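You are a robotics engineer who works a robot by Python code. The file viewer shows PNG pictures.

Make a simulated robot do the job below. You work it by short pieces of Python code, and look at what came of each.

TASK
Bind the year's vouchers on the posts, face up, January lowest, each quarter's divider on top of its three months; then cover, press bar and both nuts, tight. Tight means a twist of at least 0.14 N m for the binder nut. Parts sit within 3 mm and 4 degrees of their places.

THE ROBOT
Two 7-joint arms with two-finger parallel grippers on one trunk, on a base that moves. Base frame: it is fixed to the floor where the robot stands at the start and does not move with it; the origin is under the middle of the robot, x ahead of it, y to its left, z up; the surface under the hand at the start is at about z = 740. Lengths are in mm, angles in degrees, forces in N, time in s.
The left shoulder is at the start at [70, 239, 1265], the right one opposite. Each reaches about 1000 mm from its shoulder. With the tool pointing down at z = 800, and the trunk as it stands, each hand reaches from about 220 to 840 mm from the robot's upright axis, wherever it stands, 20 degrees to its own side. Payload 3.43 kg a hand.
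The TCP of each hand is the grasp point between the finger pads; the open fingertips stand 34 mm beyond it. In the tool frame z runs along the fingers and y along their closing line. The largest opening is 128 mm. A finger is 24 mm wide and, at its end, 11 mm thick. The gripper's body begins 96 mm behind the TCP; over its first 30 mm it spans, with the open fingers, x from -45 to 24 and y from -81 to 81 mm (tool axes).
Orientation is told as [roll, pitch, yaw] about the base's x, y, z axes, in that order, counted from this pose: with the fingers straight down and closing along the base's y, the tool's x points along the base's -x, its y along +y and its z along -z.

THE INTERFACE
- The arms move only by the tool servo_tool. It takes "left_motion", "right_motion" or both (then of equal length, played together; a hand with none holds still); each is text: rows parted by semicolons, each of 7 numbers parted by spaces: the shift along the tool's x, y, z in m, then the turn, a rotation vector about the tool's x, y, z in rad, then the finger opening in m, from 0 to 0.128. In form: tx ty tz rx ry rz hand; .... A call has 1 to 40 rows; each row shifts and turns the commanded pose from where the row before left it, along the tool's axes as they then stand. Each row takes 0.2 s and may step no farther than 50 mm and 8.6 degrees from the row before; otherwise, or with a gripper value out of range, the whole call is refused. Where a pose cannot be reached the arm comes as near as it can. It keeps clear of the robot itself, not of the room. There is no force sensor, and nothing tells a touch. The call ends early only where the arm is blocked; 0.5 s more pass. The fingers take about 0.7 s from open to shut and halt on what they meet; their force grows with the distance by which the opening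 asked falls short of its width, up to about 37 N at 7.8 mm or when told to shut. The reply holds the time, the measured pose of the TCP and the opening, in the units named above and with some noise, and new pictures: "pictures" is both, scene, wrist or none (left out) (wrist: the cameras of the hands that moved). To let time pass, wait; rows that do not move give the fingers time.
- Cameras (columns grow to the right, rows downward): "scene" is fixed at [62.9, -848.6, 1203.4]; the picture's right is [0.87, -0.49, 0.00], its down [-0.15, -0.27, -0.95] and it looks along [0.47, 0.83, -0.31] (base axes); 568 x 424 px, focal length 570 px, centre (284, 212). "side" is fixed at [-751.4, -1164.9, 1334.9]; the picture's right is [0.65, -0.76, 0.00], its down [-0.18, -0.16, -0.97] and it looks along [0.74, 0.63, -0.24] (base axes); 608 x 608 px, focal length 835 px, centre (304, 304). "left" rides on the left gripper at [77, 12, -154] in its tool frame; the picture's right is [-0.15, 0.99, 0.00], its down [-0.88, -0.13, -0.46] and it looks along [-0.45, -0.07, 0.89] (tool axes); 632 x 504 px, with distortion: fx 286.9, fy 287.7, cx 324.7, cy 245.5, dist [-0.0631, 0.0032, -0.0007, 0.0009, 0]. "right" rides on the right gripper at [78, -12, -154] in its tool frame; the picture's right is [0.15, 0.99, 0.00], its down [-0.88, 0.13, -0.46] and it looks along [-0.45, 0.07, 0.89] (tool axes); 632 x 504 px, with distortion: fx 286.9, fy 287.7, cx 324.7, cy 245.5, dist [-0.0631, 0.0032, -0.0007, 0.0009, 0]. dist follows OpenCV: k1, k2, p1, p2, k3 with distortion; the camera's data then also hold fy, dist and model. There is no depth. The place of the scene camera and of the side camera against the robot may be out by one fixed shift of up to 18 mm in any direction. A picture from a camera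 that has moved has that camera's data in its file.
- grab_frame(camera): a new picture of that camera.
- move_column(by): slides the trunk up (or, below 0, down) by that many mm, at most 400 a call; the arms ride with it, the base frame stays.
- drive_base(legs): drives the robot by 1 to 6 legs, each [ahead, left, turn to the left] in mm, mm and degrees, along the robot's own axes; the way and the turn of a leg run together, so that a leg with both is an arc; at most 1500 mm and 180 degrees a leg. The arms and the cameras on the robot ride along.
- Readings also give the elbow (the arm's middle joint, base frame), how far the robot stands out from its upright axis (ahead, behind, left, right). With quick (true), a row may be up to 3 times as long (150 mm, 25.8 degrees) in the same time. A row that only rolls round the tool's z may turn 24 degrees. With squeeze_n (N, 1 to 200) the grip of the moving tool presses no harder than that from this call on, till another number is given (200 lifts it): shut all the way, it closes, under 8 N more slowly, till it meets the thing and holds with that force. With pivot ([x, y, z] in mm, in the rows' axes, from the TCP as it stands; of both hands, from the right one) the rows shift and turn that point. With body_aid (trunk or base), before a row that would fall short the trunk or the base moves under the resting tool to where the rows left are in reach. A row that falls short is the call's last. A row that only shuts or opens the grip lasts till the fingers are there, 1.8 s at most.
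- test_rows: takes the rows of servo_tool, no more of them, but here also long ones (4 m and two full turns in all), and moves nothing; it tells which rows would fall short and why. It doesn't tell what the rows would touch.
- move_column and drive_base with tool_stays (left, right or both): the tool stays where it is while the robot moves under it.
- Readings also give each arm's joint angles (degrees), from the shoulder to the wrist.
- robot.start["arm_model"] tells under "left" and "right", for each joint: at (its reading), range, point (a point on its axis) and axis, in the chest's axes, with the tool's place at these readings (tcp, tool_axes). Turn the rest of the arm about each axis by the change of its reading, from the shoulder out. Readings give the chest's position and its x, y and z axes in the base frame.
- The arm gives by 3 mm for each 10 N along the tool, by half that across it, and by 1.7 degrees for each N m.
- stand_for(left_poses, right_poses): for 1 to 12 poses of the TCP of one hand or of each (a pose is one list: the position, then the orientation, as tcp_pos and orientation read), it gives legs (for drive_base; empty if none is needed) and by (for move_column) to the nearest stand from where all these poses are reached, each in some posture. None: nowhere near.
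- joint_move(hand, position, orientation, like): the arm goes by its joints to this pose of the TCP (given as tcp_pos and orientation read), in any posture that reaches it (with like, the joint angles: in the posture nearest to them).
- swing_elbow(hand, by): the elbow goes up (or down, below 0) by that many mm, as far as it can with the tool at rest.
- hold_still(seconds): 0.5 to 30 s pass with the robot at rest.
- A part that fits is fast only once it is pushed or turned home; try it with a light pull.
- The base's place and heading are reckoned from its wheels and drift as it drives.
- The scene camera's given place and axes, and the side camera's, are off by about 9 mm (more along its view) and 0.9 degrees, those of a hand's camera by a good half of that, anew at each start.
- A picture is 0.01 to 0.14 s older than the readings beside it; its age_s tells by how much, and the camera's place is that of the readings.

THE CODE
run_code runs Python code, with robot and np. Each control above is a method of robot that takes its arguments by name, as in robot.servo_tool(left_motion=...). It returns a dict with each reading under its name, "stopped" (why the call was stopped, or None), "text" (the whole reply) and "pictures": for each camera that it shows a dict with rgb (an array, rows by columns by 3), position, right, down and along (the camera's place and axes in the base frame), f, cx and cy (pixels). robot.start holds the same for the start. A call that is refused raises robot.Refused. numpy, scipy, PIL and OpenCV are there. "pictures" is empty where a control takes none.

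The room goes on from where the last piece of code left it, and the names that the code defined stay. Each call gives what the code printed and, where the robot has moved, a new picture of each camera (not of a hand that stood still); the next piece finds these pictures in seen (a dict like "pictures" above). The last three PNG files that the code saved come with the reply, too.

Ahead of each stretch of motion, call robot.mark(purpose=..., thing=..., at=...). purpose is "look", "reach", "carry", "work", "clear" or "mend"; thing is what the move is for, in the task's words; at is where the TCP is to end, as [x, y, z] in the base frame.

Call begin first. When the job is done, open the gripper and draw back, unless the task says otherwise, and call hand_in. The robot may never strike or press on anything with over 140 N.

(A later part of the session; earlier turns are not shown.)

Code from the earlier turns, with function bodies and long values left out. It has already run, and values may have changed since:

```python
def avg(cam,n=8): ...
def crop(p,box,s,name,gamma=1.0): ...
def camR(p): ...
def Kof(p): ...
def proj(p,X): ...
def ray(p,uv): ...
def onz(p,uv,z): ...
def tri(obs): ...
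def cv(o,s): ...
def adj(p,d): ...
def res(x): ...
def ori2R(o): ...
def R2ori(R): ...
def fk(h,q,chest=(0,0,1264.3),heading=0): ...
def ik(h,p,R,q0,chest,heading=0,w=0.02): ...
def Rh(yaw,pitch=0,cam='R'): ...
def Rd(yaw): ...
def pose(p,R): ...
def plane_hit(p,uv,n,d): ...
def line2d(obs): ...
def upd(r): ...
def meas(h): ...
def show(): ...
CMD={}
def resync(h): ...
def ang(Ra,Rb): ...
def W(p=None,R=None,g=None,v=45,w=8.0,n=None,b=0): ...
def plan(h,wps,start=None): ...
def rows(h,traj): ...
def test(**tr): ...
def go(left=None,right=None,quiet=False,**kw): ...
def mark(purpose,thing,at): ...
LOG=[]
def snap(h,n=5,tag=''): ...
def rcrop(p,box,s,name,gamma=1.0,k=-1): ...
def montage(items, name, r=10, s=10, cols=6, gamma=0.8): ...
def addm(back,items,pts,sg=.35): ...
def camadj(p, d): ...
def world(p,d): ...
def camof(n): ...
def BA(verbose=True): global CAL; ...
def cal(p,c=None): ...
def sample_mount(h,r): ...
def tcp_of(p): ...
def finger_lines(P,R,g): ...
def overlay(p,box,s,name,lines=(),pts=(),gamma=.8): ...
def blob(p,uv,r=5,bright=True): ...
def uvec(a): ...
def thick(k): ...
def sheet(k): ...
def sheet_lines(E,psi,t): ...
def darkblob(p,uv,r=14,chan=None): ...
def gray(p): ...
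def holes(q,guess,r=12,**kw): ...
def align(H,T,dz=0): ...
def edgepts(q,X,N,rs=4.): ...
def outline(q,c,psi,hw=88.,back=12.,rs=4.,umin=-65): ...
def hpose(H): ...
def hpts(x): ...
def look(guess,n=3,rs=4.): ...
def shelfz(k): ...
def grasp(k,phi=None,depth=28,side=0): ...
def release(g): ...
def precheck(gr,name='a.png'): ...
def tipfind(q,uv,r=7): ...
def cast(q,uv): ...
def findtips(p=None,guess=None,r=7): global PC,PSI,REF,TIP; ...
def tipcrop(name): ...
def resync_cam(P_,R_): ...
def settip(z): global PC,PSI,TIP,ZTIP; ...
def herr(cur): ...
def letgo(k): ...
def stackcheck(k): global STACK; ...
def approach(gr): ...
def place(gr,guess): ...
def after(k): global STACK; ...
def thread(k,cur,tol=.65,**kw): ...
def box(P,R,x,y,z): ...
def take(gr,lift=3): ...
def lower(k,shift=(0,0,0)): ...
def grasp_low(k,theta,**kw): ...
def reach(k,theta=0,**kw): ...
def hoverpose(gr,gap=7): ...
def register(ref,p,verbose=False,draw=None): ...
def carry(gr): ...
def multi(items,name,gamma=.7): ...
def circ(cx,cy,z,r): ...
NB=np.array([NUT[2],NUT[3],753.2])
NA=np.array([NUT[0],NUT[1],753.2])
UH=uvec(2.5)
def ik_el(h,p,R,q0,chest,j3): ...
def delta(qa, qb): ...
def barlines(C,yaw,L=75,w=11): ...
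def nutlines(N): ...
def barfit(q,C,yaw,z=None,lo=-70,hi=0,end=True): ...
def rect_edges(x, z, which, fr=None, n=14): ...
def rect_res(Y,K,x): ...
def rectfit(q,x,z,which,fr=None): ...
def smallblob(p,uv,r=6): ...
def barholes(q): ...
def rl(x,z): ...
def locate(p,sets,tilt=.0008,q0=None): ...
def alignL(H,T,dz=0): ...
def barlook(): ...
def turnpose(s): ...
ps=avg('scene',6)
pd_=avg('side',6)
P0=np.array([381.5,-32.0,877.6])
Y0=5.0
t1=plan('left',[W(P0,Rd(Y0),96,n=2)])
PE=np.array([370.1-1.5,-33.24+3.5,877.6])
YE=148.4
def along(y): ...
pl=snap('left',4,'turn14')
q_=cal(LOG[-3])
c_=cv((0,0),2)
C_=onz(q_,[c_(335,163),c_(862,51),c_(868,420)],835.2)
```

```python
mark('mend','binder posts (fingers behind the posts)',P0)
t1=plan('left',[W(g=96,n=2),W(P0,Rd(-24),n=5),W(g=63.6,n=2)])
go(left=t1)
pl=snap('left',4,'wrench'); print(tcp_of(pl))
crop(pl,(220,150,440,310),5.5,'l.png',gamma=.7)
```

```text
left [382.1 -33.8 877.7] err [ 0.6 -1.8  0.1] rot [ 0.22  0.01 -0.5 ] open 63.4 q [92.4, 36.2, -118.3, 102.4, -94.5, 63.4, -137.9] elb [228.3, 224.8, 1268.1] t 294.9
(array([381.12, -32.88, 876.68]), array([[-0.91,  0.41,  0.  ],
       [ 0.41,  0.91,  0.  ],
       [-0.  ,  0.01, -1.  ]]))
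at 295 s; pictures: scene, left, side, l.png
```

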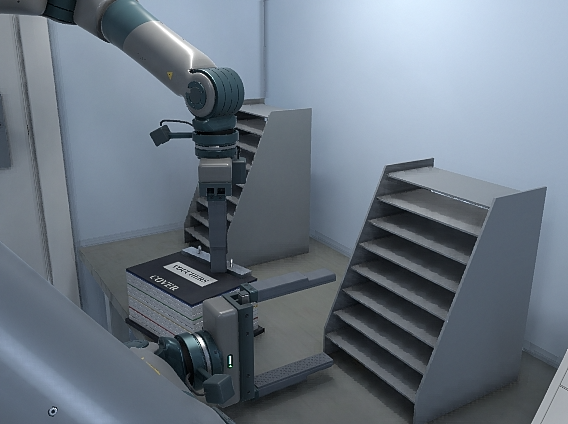

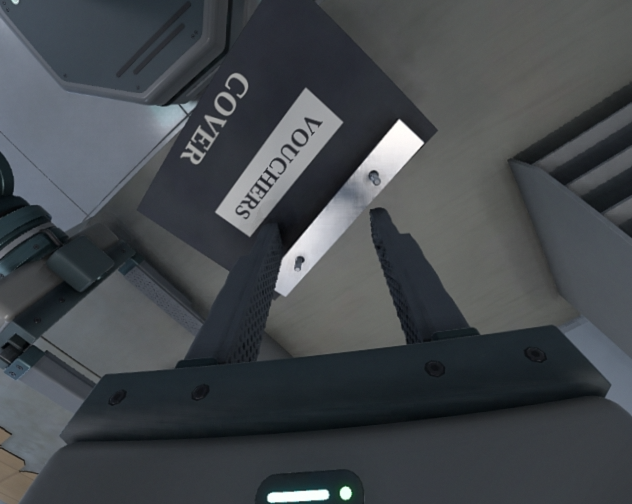

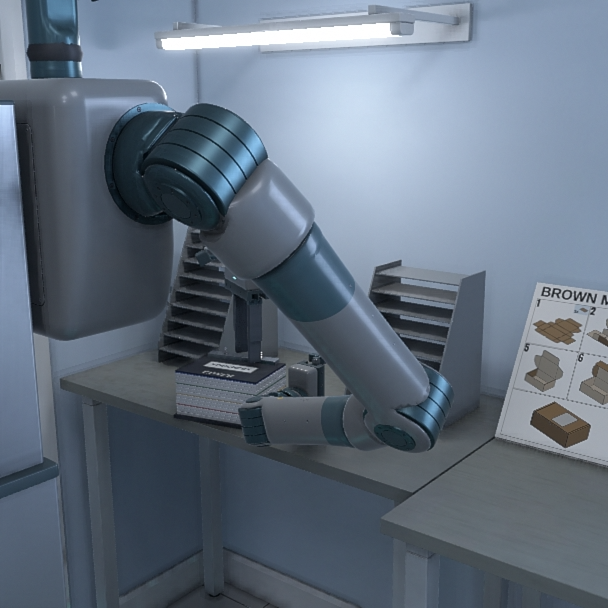

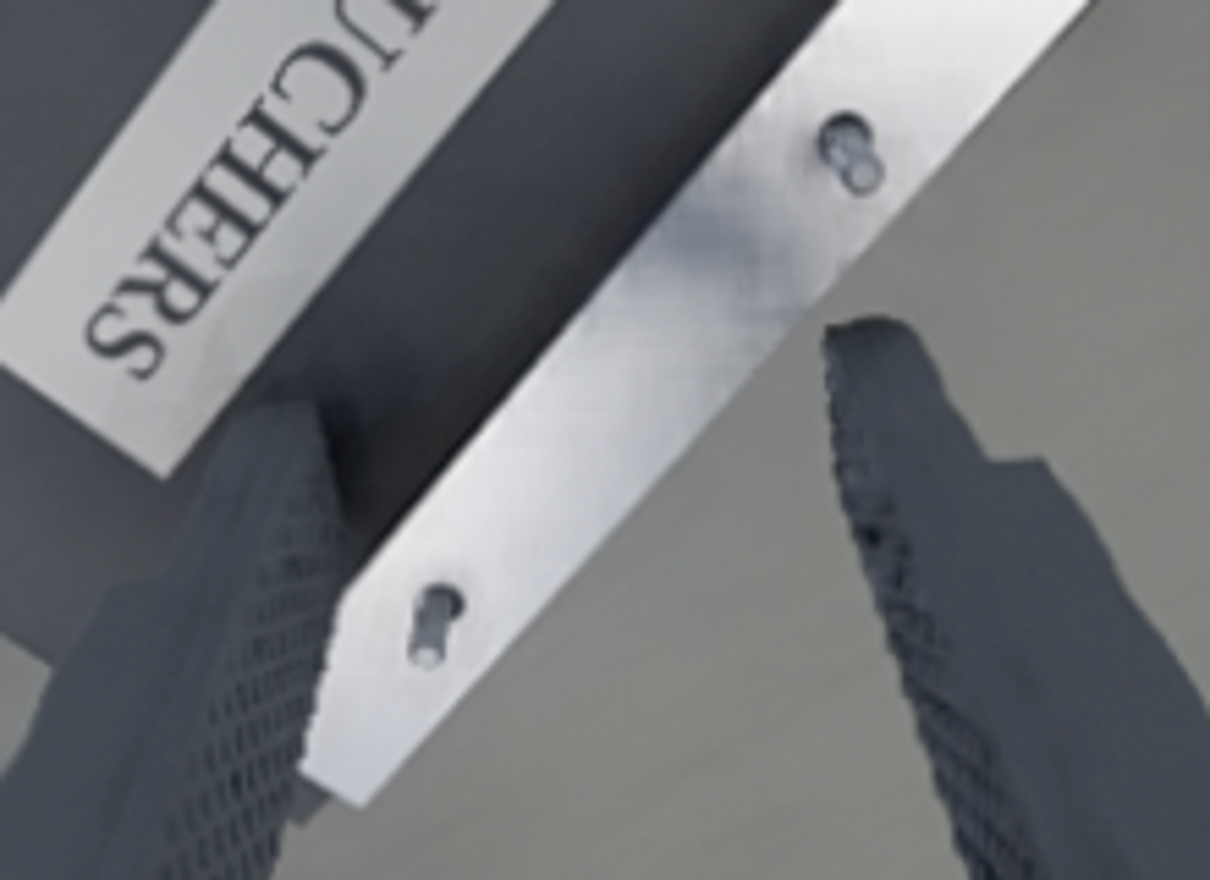

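```python
def posts(p,uvs,z=856):
    T=onz(cal(p),uvs,z); d=T[1]-T[0]
    print(T.round(1).tolist(),'len',np.linalg.norm(d).round(1),'mid',T.mean(0).round(1),'yaw',np.degrees(np.arctan2(-d[0],d[1])).round(1)); return T
c_=cv((220,150),5.5)
T_=posts(pl,[c_(428,655),c_(860,175)])
posts(pl,[c_(440,603),c_(846,140)],841.5)
c_=cv((180,100),4); posts(LOG[-2],[c_(338,535),c_(817,568)])
p2=snap('left',4,'wrench2'); 
crop(p2,(220,150,440,310),5.5,'l.png',gamma=.7)
ps2=avg('scene',6); pd2=avg('side',6)
a_=np.concatenate([ps['rgb'][225:375,110:290],ps2['rgb'][225:375,110:290]],1); crop(a_,(0,0,360,150),4,'s.png',gamma=.8)
a_=np.concatenate([pd_['rgb'][335:440,160:320],pd2['rgb'][335:440,160:320]],1); crop(a_,(0,0,320,105),4.5,'d.png',gamma=.8)
show()
```

```text
[[389.5, -60.9, 856.0], [365.8, 14.0, 856.0]] len 78.6 mid [377.6 -23.4 856. ] yaw 17.5
[[390.3, -60.9, 841.5], [365.8, 14.9, 841.5]] len 79.7 mid [378.1 -23.  841.5] yaw 17.9
[[384.4, -71.7, 856.0], [377.3, 7.8, 856.0]] len 79.8 mid [380.8 -32.  856. ] yaw 5.1
left [382.1, -33.8, 877.7] [0.2, 0.1, -24.5] open 63.4 q [92.4, 36.2, -118.3, 102.4, -94.5, 63.4, -137.9] elb [228.3, 224.8, 1268.1]
right [416.3, -254.9, 828.9] [-90.2, -0.2, 92.5] open 117.8 q [39.3, 17.5, -96.0, 92.4, -53.4, -83.3, 15.8] elb [131.8, -581.5, 945.7]
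t 294.9 chest [-198.4, -244.4, 1268.2] stopped None
at 295 s; pictures: l.png, s.png, d.png
```

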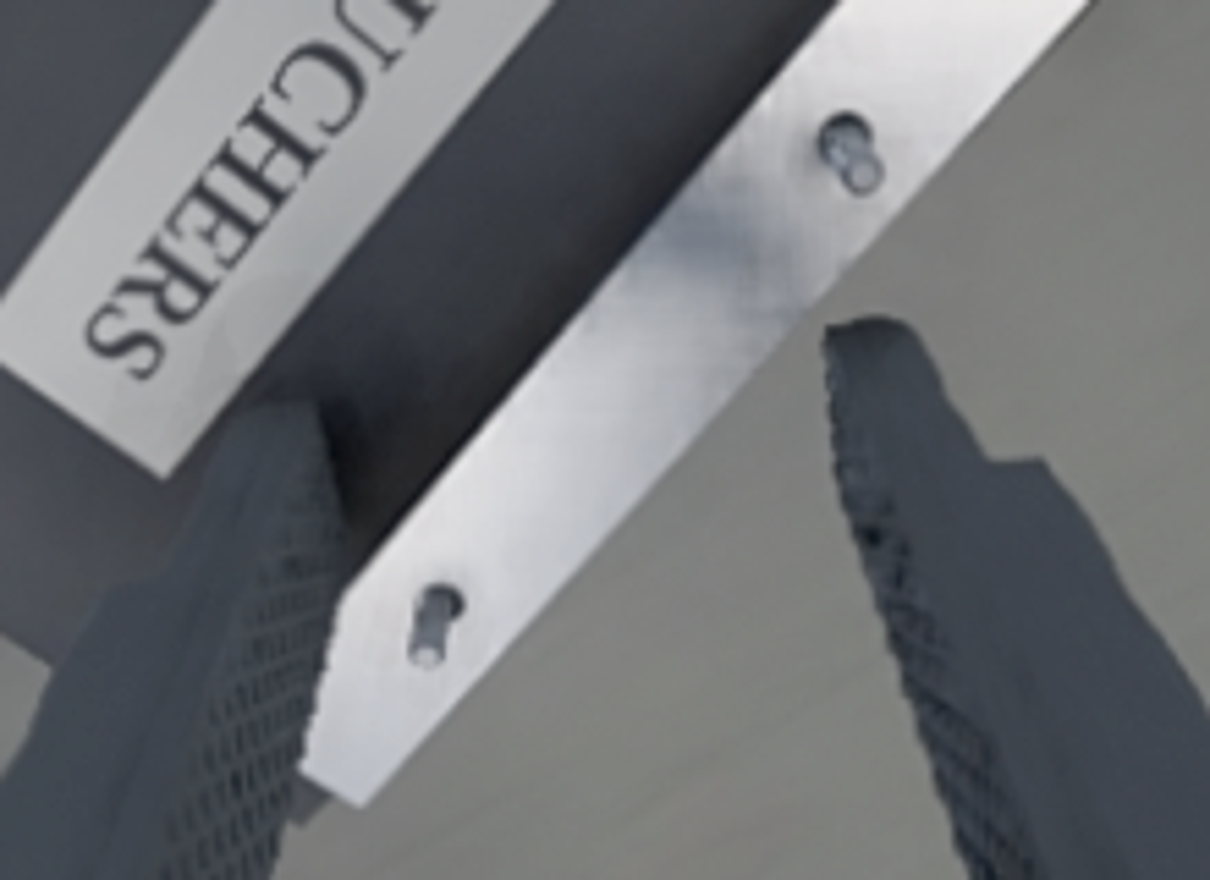

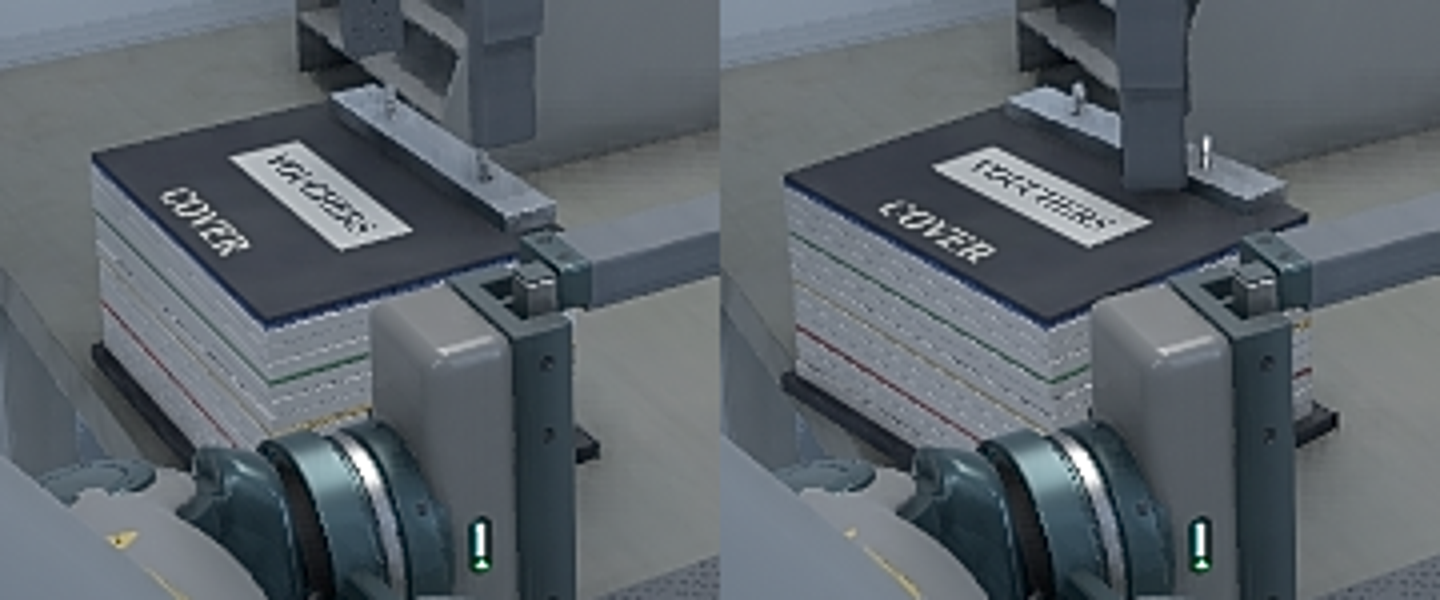

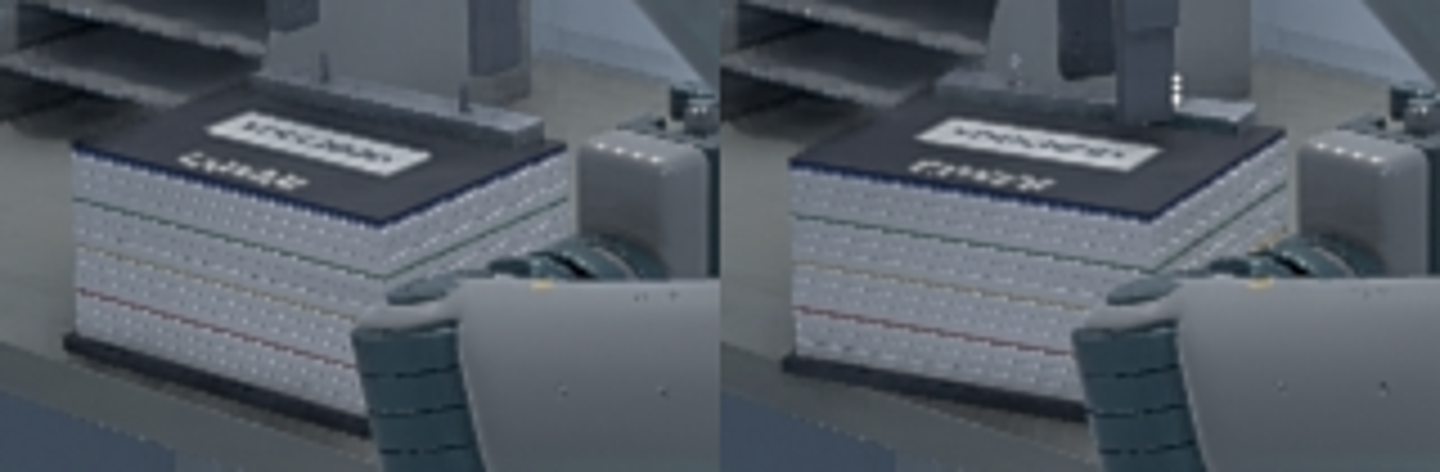

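```python
P0=np.array([377.8,-23.2,878.6]); Y0=17.7; PE=np.array([368.6,-29.7,878.6])
mark('work','binder (turn back to how it stood)',PE)
t1=plan('left',[W(P0,Rd(-9),n=3),W(along(38),Rd(38-21),n=6)])
go(left=t1)
pl=snap('left',4,'wrench3'); print(tcp_of(pl))
crop(pl,(220,150,440,310),5.5,'l.png',gamma=.7)
```

```text
left [375.9 -26.2 878.7] err [-0.5 -2.   0.1] rot [ 0.38  0.11 -2.  ] open 63.7 q [91.6, 37.7, -117.1, 103.5, -95.6, 64.6, -98.4] elb [224.5, 235.1, 1265.1] t 297.2
(array([376.3 , -26.52, 879.47]), array([[-0.96, -0.26, -0.  ],
       [-0.26,  0.96,  0.01],
       [-0.  ,  0.01, -1.  ]]))
at 297 s; pictures: scene, left, side, l.png
```

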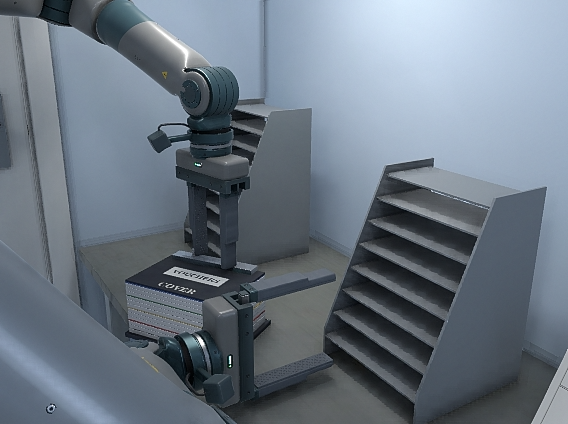

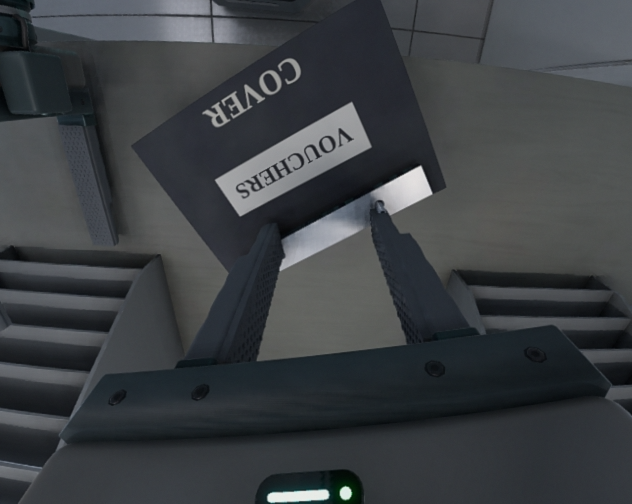

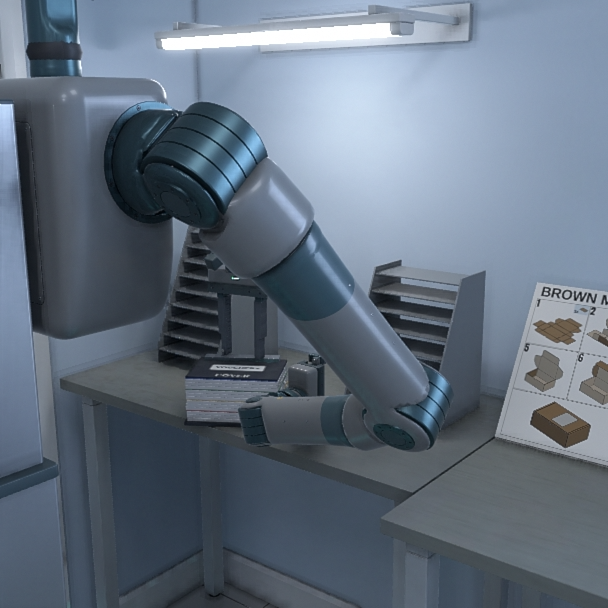

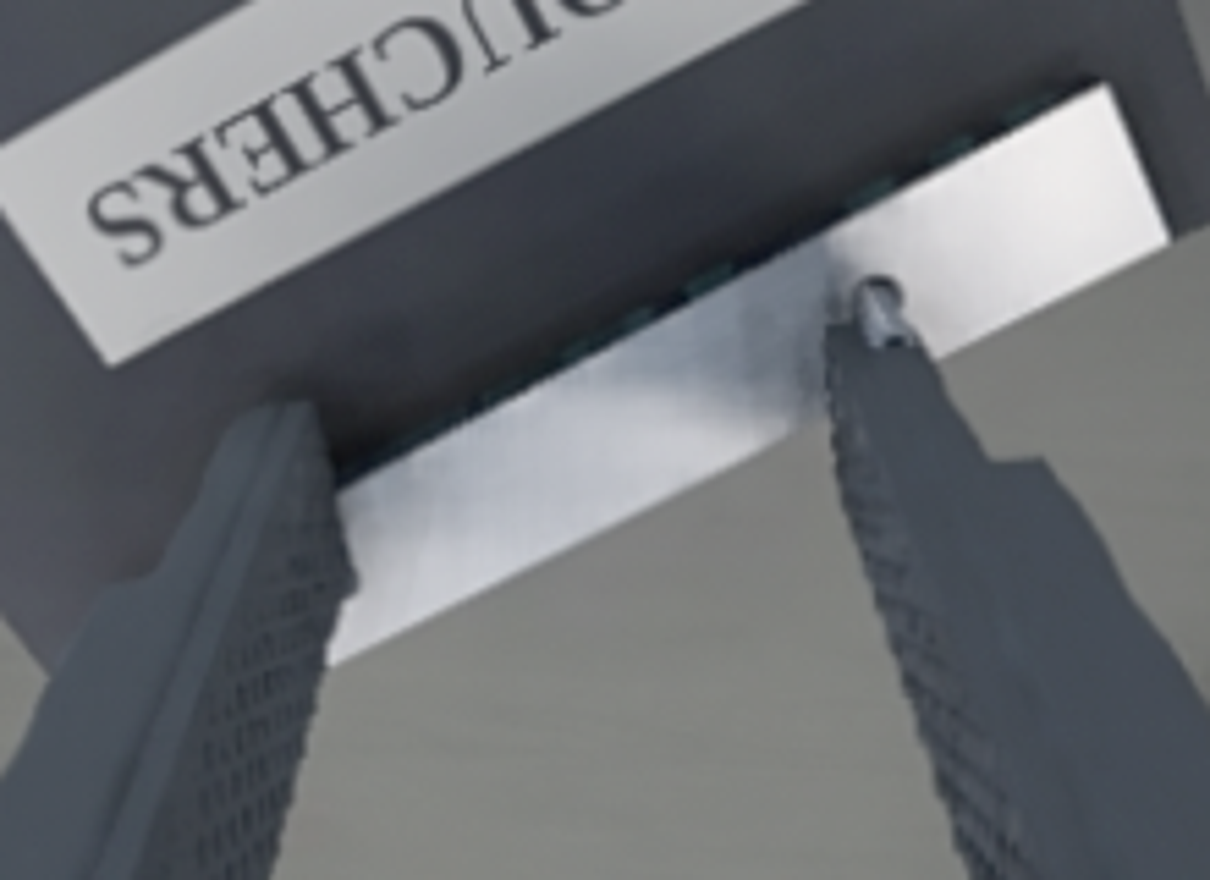

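```python
def barpose(p,corners,z=841.3):
    # two corners of the bar's +y end (inner, outer)
    X=onz(cal(p),corners,z); P_,R_=tcp_of(p)
    print('end corners tool',((X-P_)@R_).round(1).tolist()); return X
c_=cv((220,150),5.5); P_,R_=tcp_of(pl)
X=onz(cal(pl),[c_(878,299)],841.3); print('post root tool',((X-P_)@R_).round(1), X)
X=barpose(pl,[c_(1105,83),c_(1172,238)]); X2=onz(cal(pl),[c_(340,492)],841.3); d=X[0]-X2[0]; print('yaw',np.degrees(np.arctan2(-d[0],d[1])))
go(left=plan('left',[W(along(83),Rd(83-21),n=8)]))
pl=snap('left',4,'wrench4'); print(tcp_of(pl))
crop(pl,(220,150,440,310),5.5,'l.png',gamma=.7)
```

```text
post root tool [[12.5 39.7 38.5]] [[353.75   8.9  841.3 ]]
end corners tool [[35.2, 68.3, 38.7], [14.9, 76.5, 38.9]]
yaw 36.0279506472724
left [373.4 -29.2 878.6] err [ 0.2 -2.8  0. ] rot [ 0.19  0.35 -2.1 ] open 63.7 q [90.9, 37.8, -116.2, 103.9, -95.7, 65.2, -53.3] elb [223.7, 235.1, 1260.5] t 299.3
(array([372.68, -29.35, 877.49]), array([[-0.5 , -0.87, -0.01],
       [-0.87,  0.5 ,  0.  ],
       [ 0.  ,  0.01, -1.  ]]))
at 299 s; pictures: scene, left, side, l.png
```

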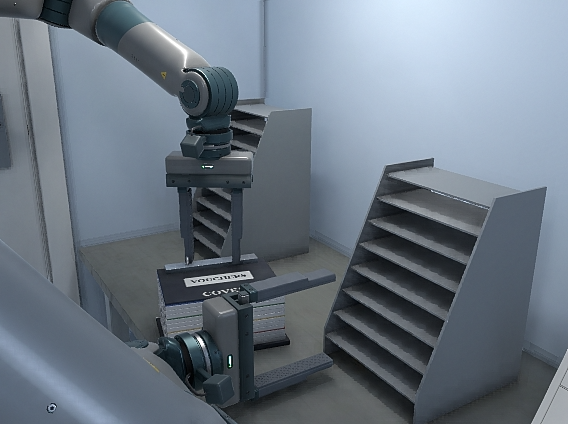

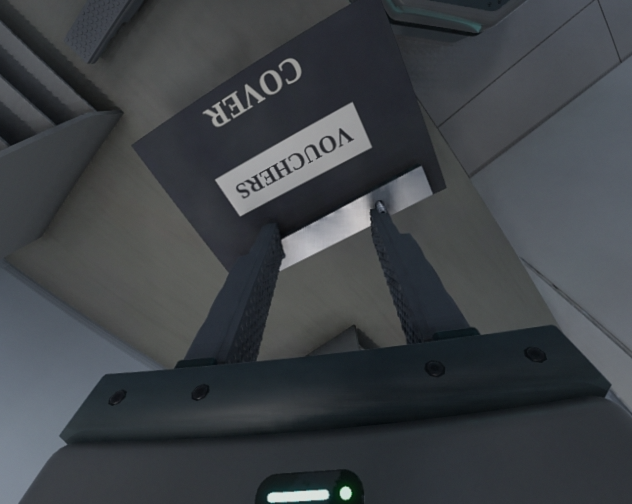

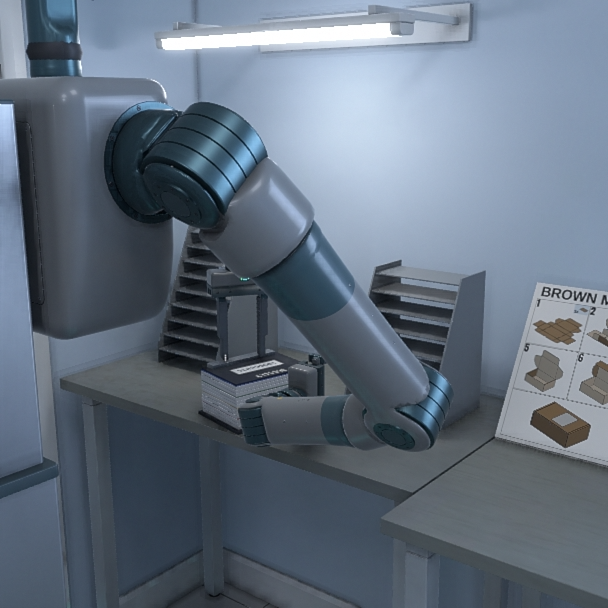

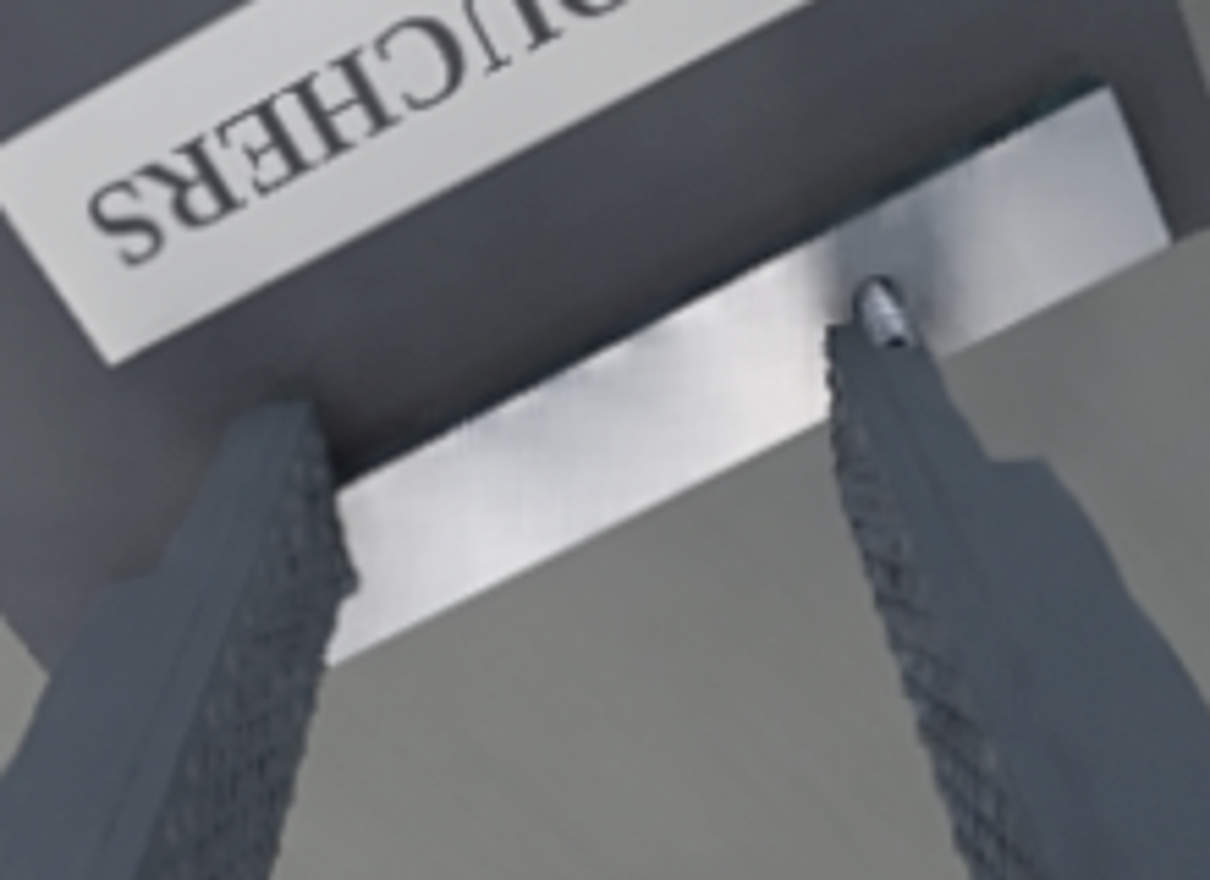

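```python
go(left=plan('left',[W(PE,Rd(129.3),n=10)]))
up=PE+[0,0,40]
mark('clear','binder',up)
go(left=plan('left',[W(PE+[0,0,4],Rd(123),n=2),W(up,Rd(112),n=3)]))
pl=snap('left',6,'turned'); print(tcp_of(pl))
crop(pl,(220,100,440,280),5.5,'l.png',gamma=.7)
```

```text
left [368.3 -31.2 877.5] err [-0.3 -1.5 -1.1] rot [-0.12  0.16 -1.9 ] open 63.5 q [88.2, 38.9, -112.2, 104.9, -97.6, 67.7, 14.7] elb [216.6, 243.3, 1246.8] t 301.7
left [367.2 -32.2 917.2] err [-1.4 -2.5 -1.4] rot [ 0.07 -0.19 -0.3 ] open 63.2 q [91.9, 39.9, -111.1, 107.4, -95.1, 70.6, -0.4] elb [212.6, 247.0, 1269.1] t 303.1
(array([368.66, -30.74, 919.42]), array([[ 0.37, -0.93, -0.  ],
       [-0.93, -0.37,  0.  ],
       [-0.  , -0.  , -1.  ]]))
at 303 s; pictures: scene, left, side, l.png
```

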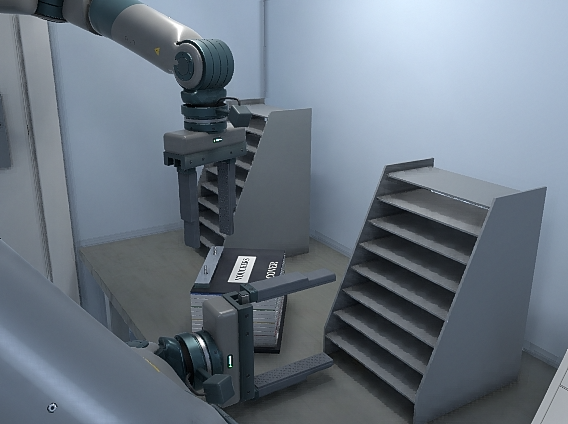

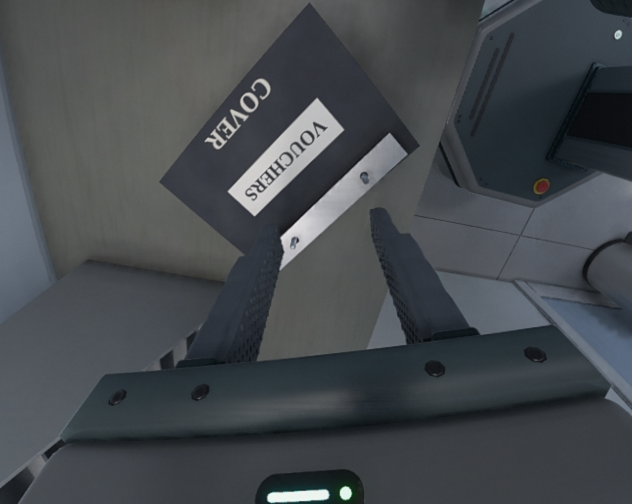

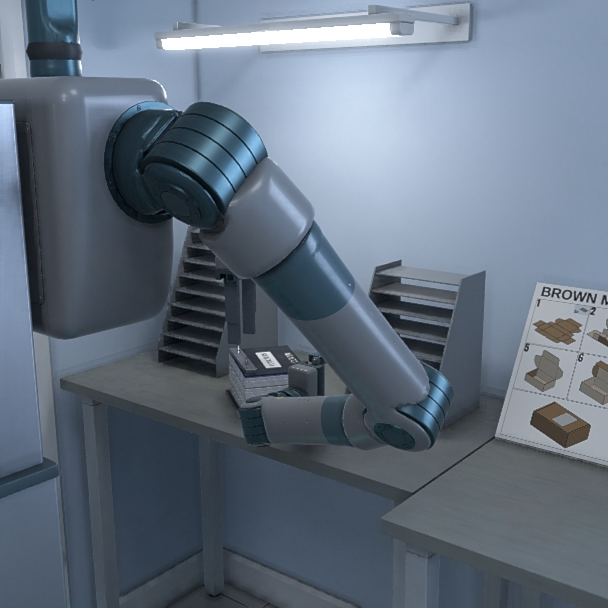

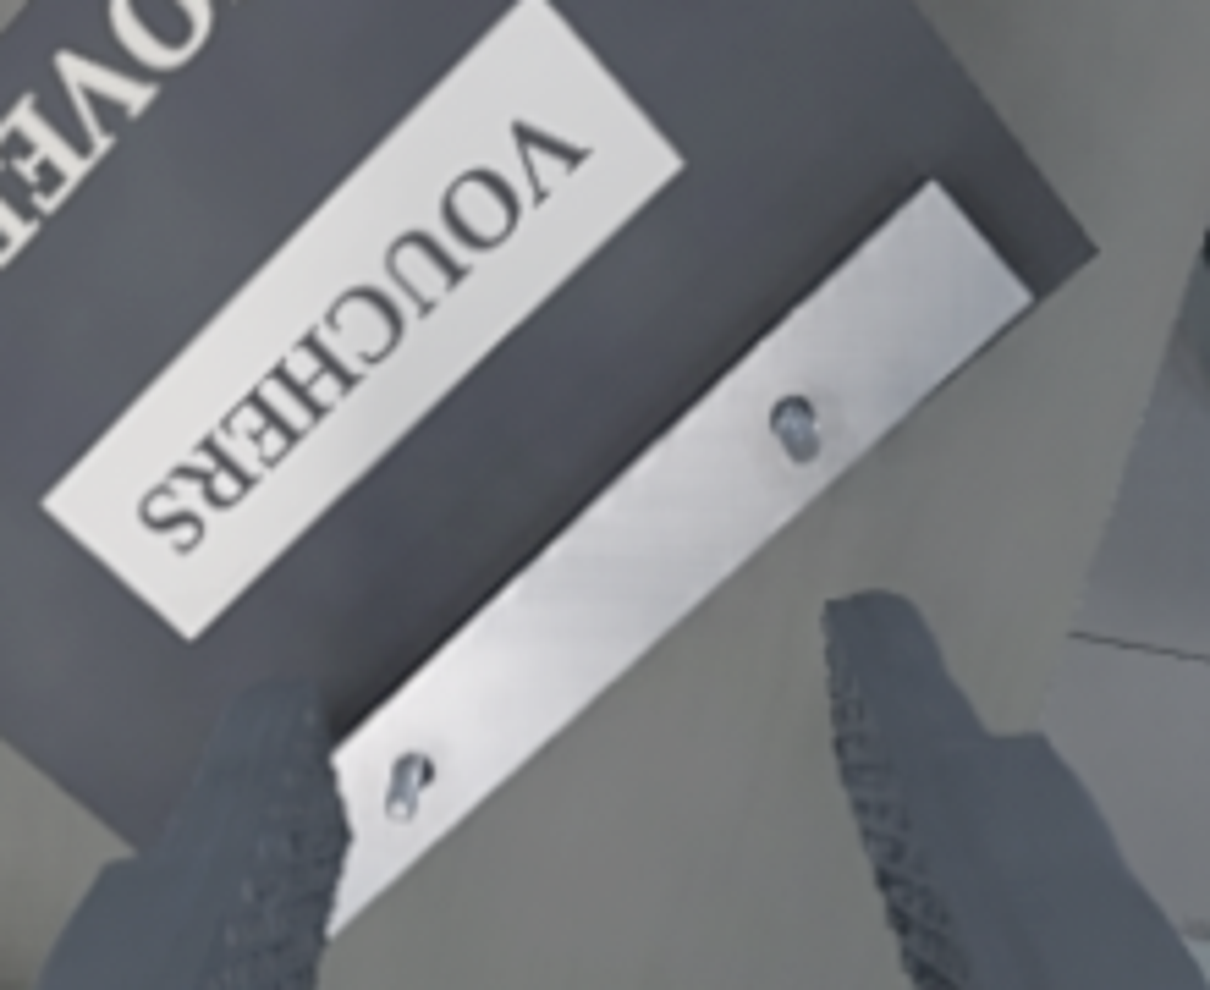

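```python
c_=cv((220,100),5.5); PTURN=pl
TP=posts(pl,[c_(401,805),c_(801,447)])
TR=posts(pl,[c_(413,771),c_(794,417)],841.3)
pr=snap('right',10,'nutB'); P_,R_=tcp_of(pr); print(P_,R2ori(R_))
q_=cal(pr); print(proj(q_,[NB,NA]))
crop(pr,(0,0,632,504),2,'r.png',gamma=.6)
uv=proj(q_,NB)[0]; box=(int(uv[0]-70),int(uv[1]-130),int(uv[0]+70),int(uv[1]+50))
overlay(q_,box,6,'r2.png',lines=nutlines(NB)+nutlines(NA)+finger_lines(P_,R_,118),gamma=.5); print(box)
```

```text
[[388.8, 1.5, 856.0], [345.5, -64.8, 856.0]] len 79.1 mid [367.1 -31.7 856. ] yaw 146.9
[[388.0, 2.8, 841.3], [344.8, -65.5, 841.3]] len 80.9 mid [366.4 -31.4 841.3] yaw 147.7
[ 416.65 -254.55  827.65] [-90.08  -0.1   92.3 ]
[[405.31 202.86]
 [432.59  75.3 ]]
(335, 72, 475, 252)
at 303 s; pictures: r.png, r2.png
```

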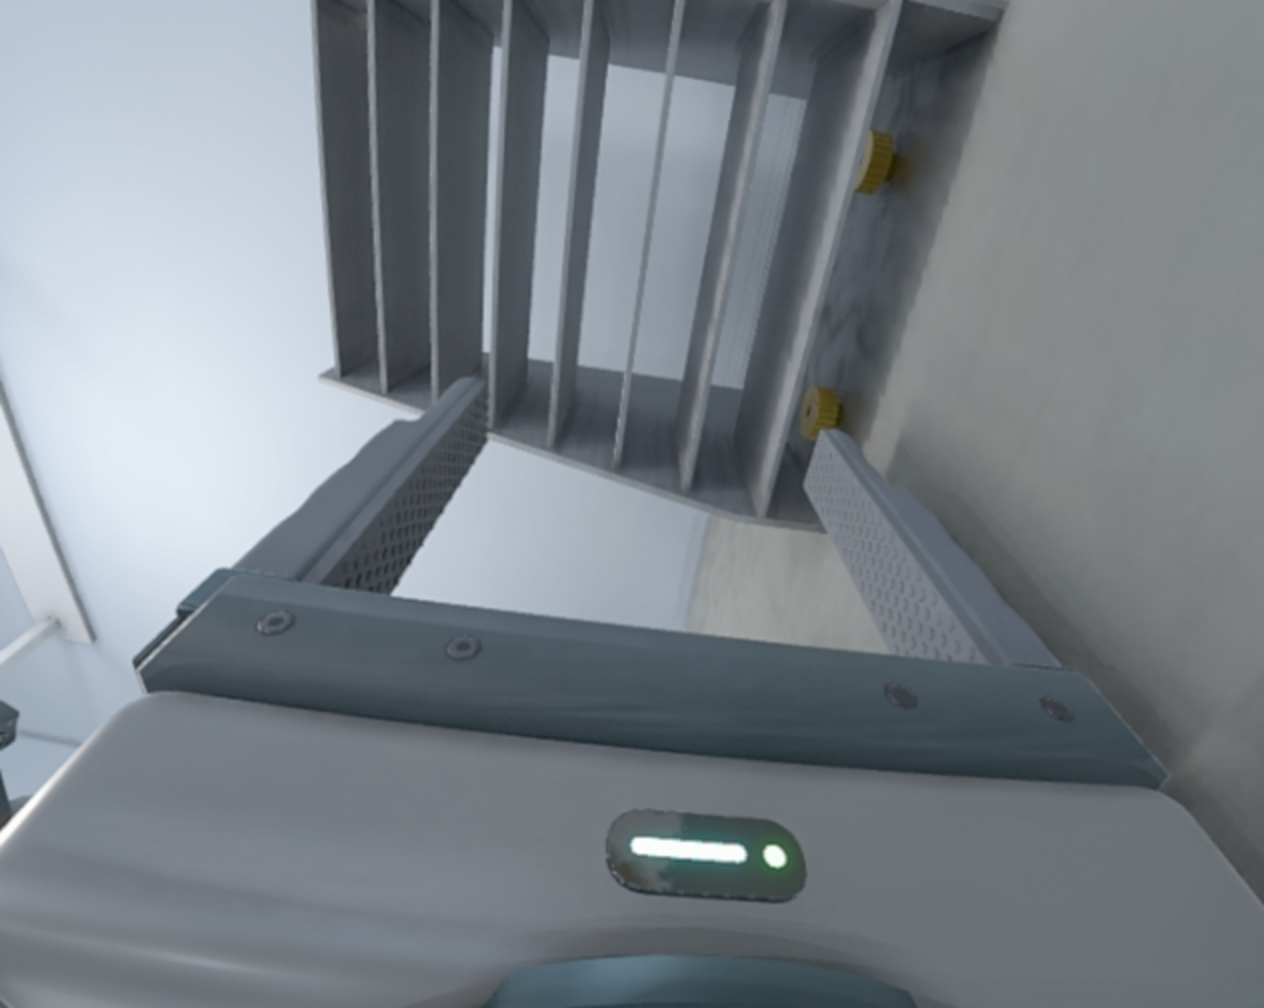

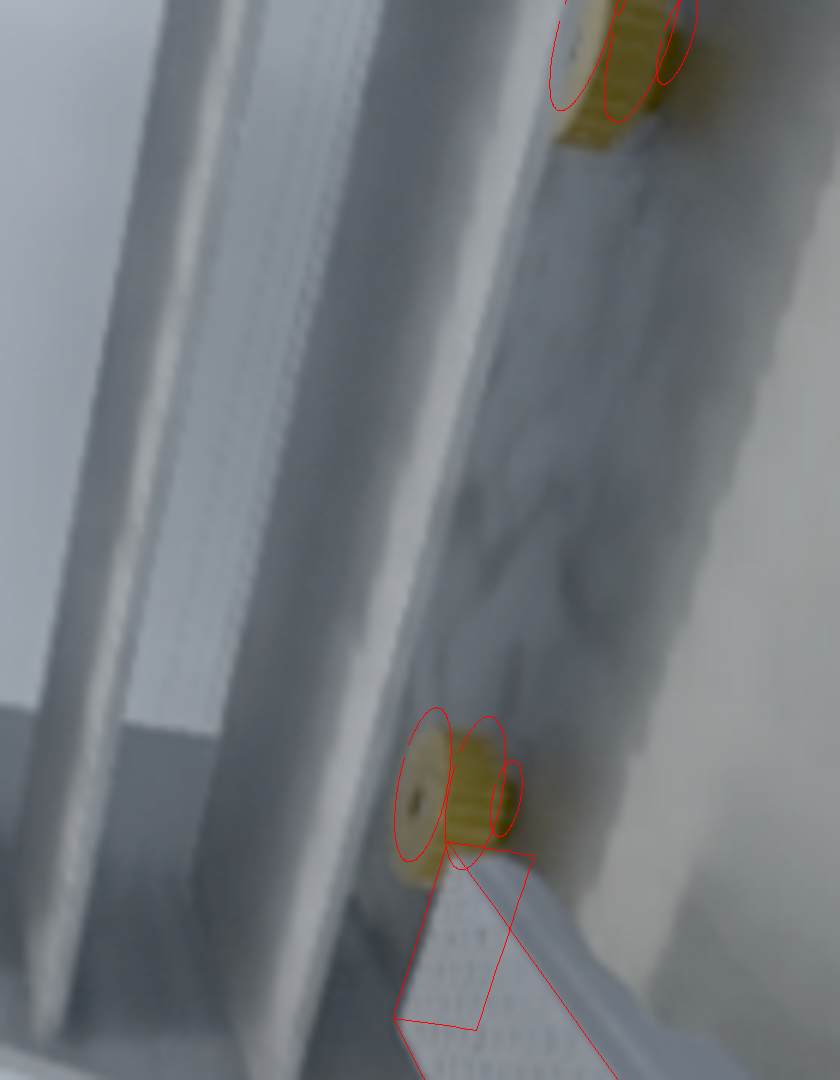

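```python
NBr=NB+[0,3.4,0]; NAr=NA+[0,4.4,0]
pin=NBr-16*UH; pin[2]=826.5
mark('reach','nut (under the rack)',pin)
t1=plan('right',[W(pin-30*UH,n=2),W(pin,n=2)])
test(right=t1)
go(right=t1)
pr=snap('right',8,'overB'); P_,R_=tcp_of(pr); print(P_,R2ori(R_))
q_=cal(pr)
uv=proj(q_,NBr)[0]; box=(int(uv[0]-80),int(uv[1]-70),int(uv[0]+80),int(uv[1]+70))
overlay(q_,box,6,'r2.png',lines=nutlines(NBr)+finger_lines(P_,R_,118),gamma=.5); print(box)
```

```text
right 4 every row is in reach
right [ 494.6 -248.3  826.1] err [-0.5  0.2 -0.4] rot [ 0.21 -0.29 -0.1 ] open 117.8 q [44.2, 14.2, -93.9, 81.4, -49.5, -75.3, 20.0] elb [163.3, -556.6, 956.7] t 304.5
[ 495.75 -249.4   826.35] [-90.21  -0.21  92.39]
(351, 172, 511, 312)
at 304 s; pictures: scene, right, side, r2.png
```

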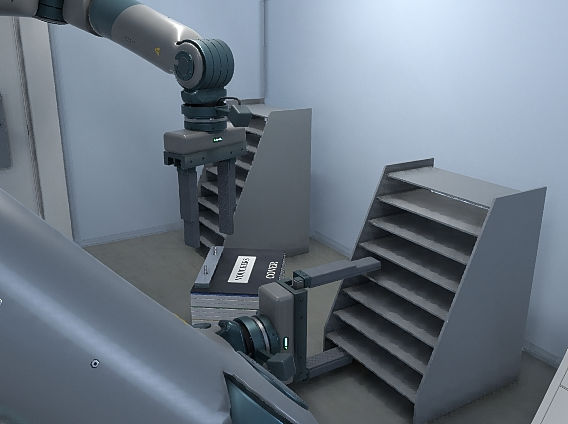

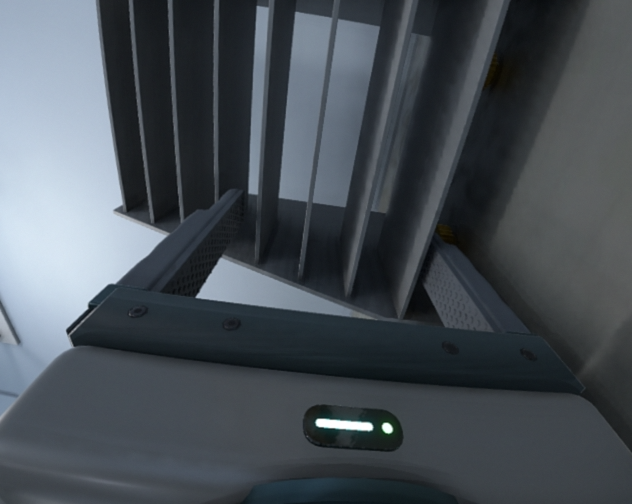

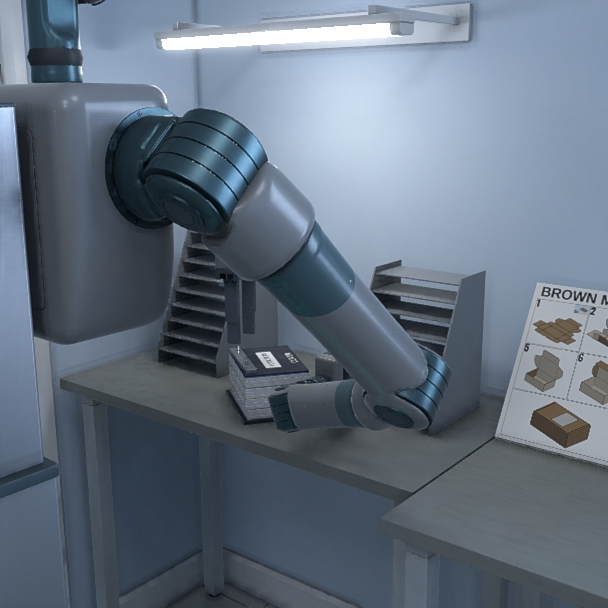

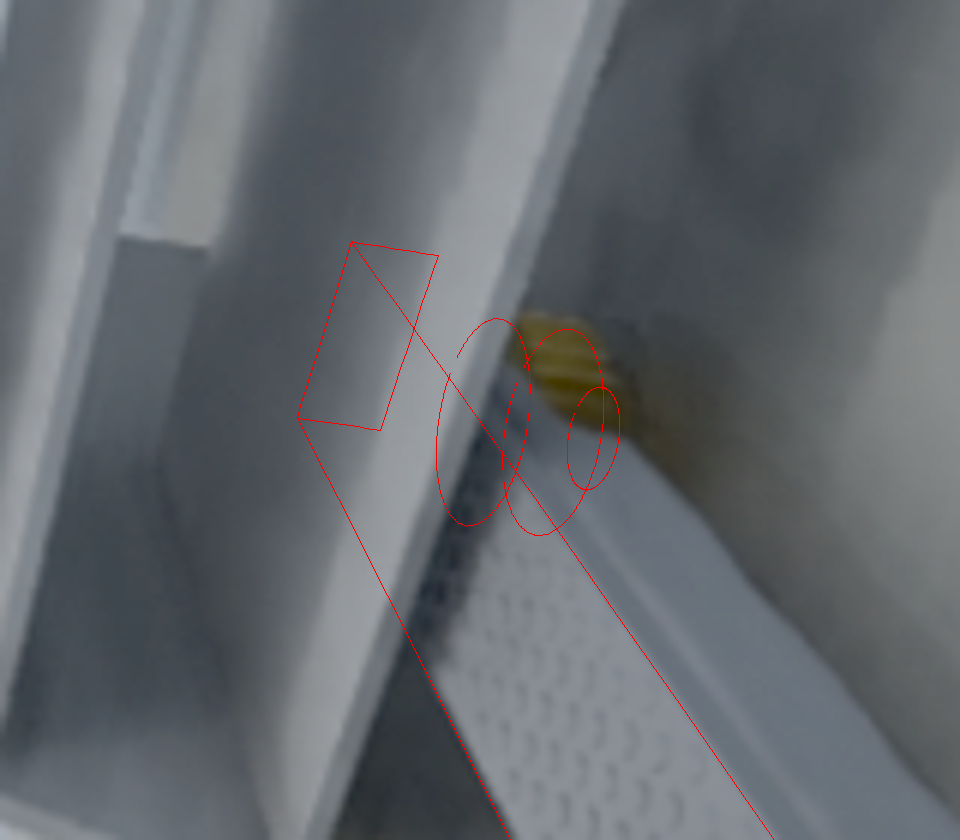

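```python
pp=pin.copy(); pp[2]=819.8
pout=pp-76*UH
mark('work','nut (draw it out from under the rack)',pout)
go(right=plan('right',[W(pp,n=2),W(pp,n=1),W(pp-30*UH,n=4)]))
pr=snap('right',8,'dragB'); P_,R_=tcp_of(pr); print(P_,R2ori(R_))
q_=cal(pr)
overlay(q_,box,6,'r2.png',lines=nutlines(NBr-30*UH)+finger_lines(P_,R_,118),gamma=.5); print(box)
```

```text
right [ 466.4 -248.9  823.8] err [1.3 0.9 4. ] rot [ 0.24 -0.89 -0.  ] open 117.2 q [41.9, 15.1, -94.2, 84.7, -51.7, -77.9, 18.8] elb [147.9, -566.0, 950.6] t 306.4
[ 465.39 -248.33  822.33] [-90.67  -0.1   92.42]
(351, 172, 511, 312)
at 306 s; pictures: scene, right, side, r2.png
```

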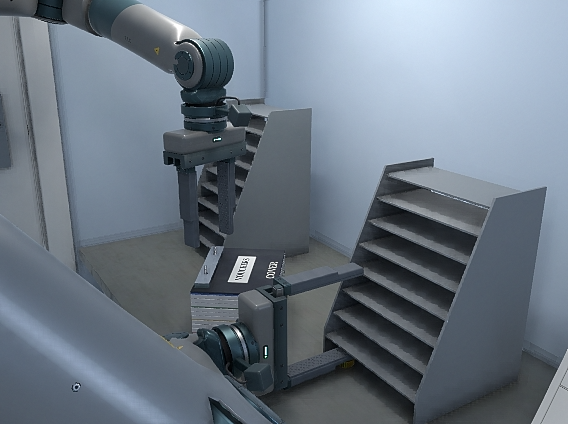

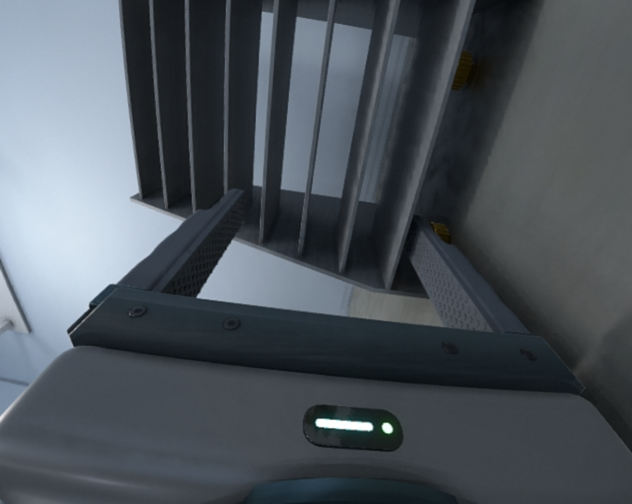

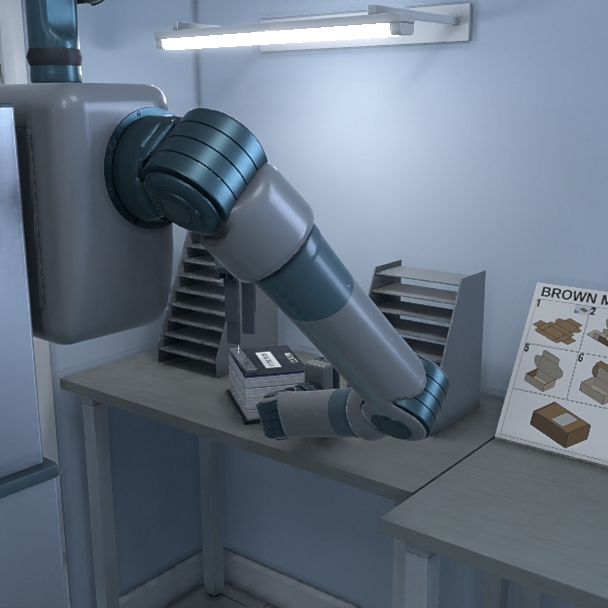

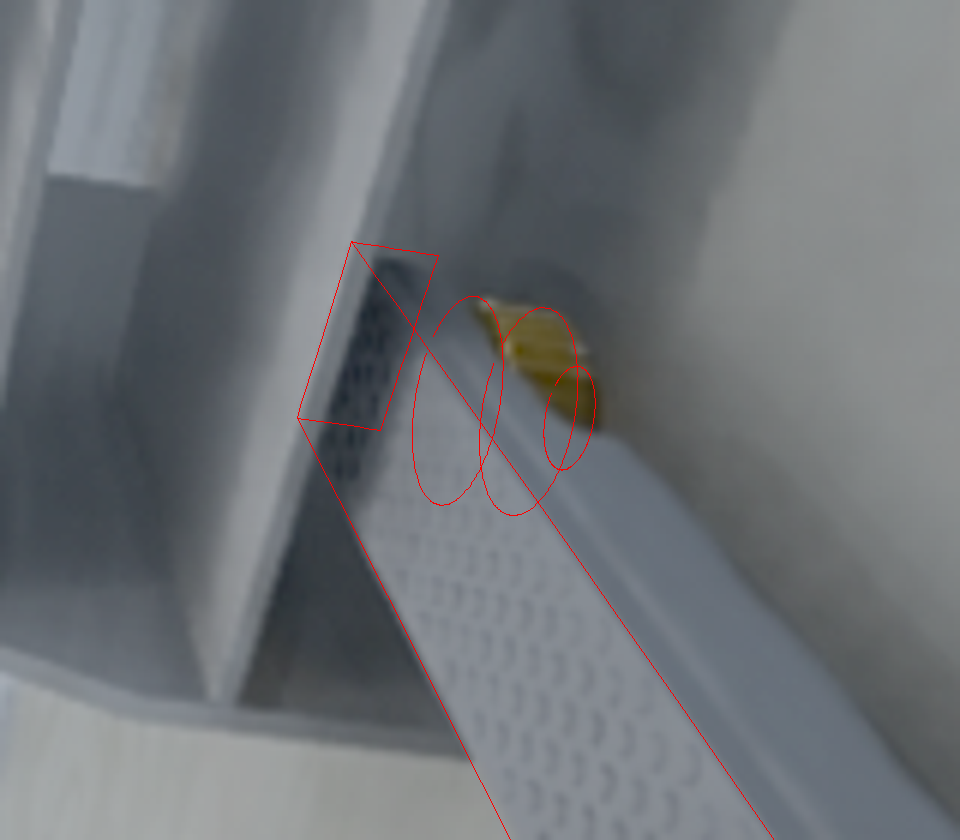

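```python
go(right=plan('right',[W(pout,n=4)]),quiet=True)
pinA=NAr-16*UH; pinA[2]=826.5
preA=pinA-62*UH
mark('reach','second nut (under the rack)',pinA)
a1=pout.copy(); a1[2]=830
a2=preA-30*UH+[0,25,1.5]
t1=plan('right',[W(a1,n=2),W(a2,n=3,b=1),W(preA,n=2)])
test(right=t1)
go(right=t1)
pr=snap('right',8,'preA'); P_,R_=tcp_of(pr); print(P_,R2ori(R_))
q_=cal(pr)
uv=proj(q_,NAr)[0]; box=(int(uv[0]-80),int(uv[1]-70),int(uv[0]+80),int(uv[1]+70))
overlay(q_,box,6,'r2.png',lines=nutlines(NAr)+finger_lines(P_,R_,118),gamma=.5); print(box)
```

```text
right 7 every row is in reach
right [ 460.9 -356.4  826.8] err [1.1 0.5 0.3] rot [ 0.21 -0.19 -0.  ] open 118.0 q [42.5, 28.5, -95.2, 93.9, -52.7, -75.8, 22.6] elb [131.8, -658.7, 972.5] t 310.2
[ 460.5  -357.49  825.62] [-90.02  -0.12  92.4 ]
(327, 140, 487, 280)
at 310 s; pictures: scene, right, side, r2.png
```

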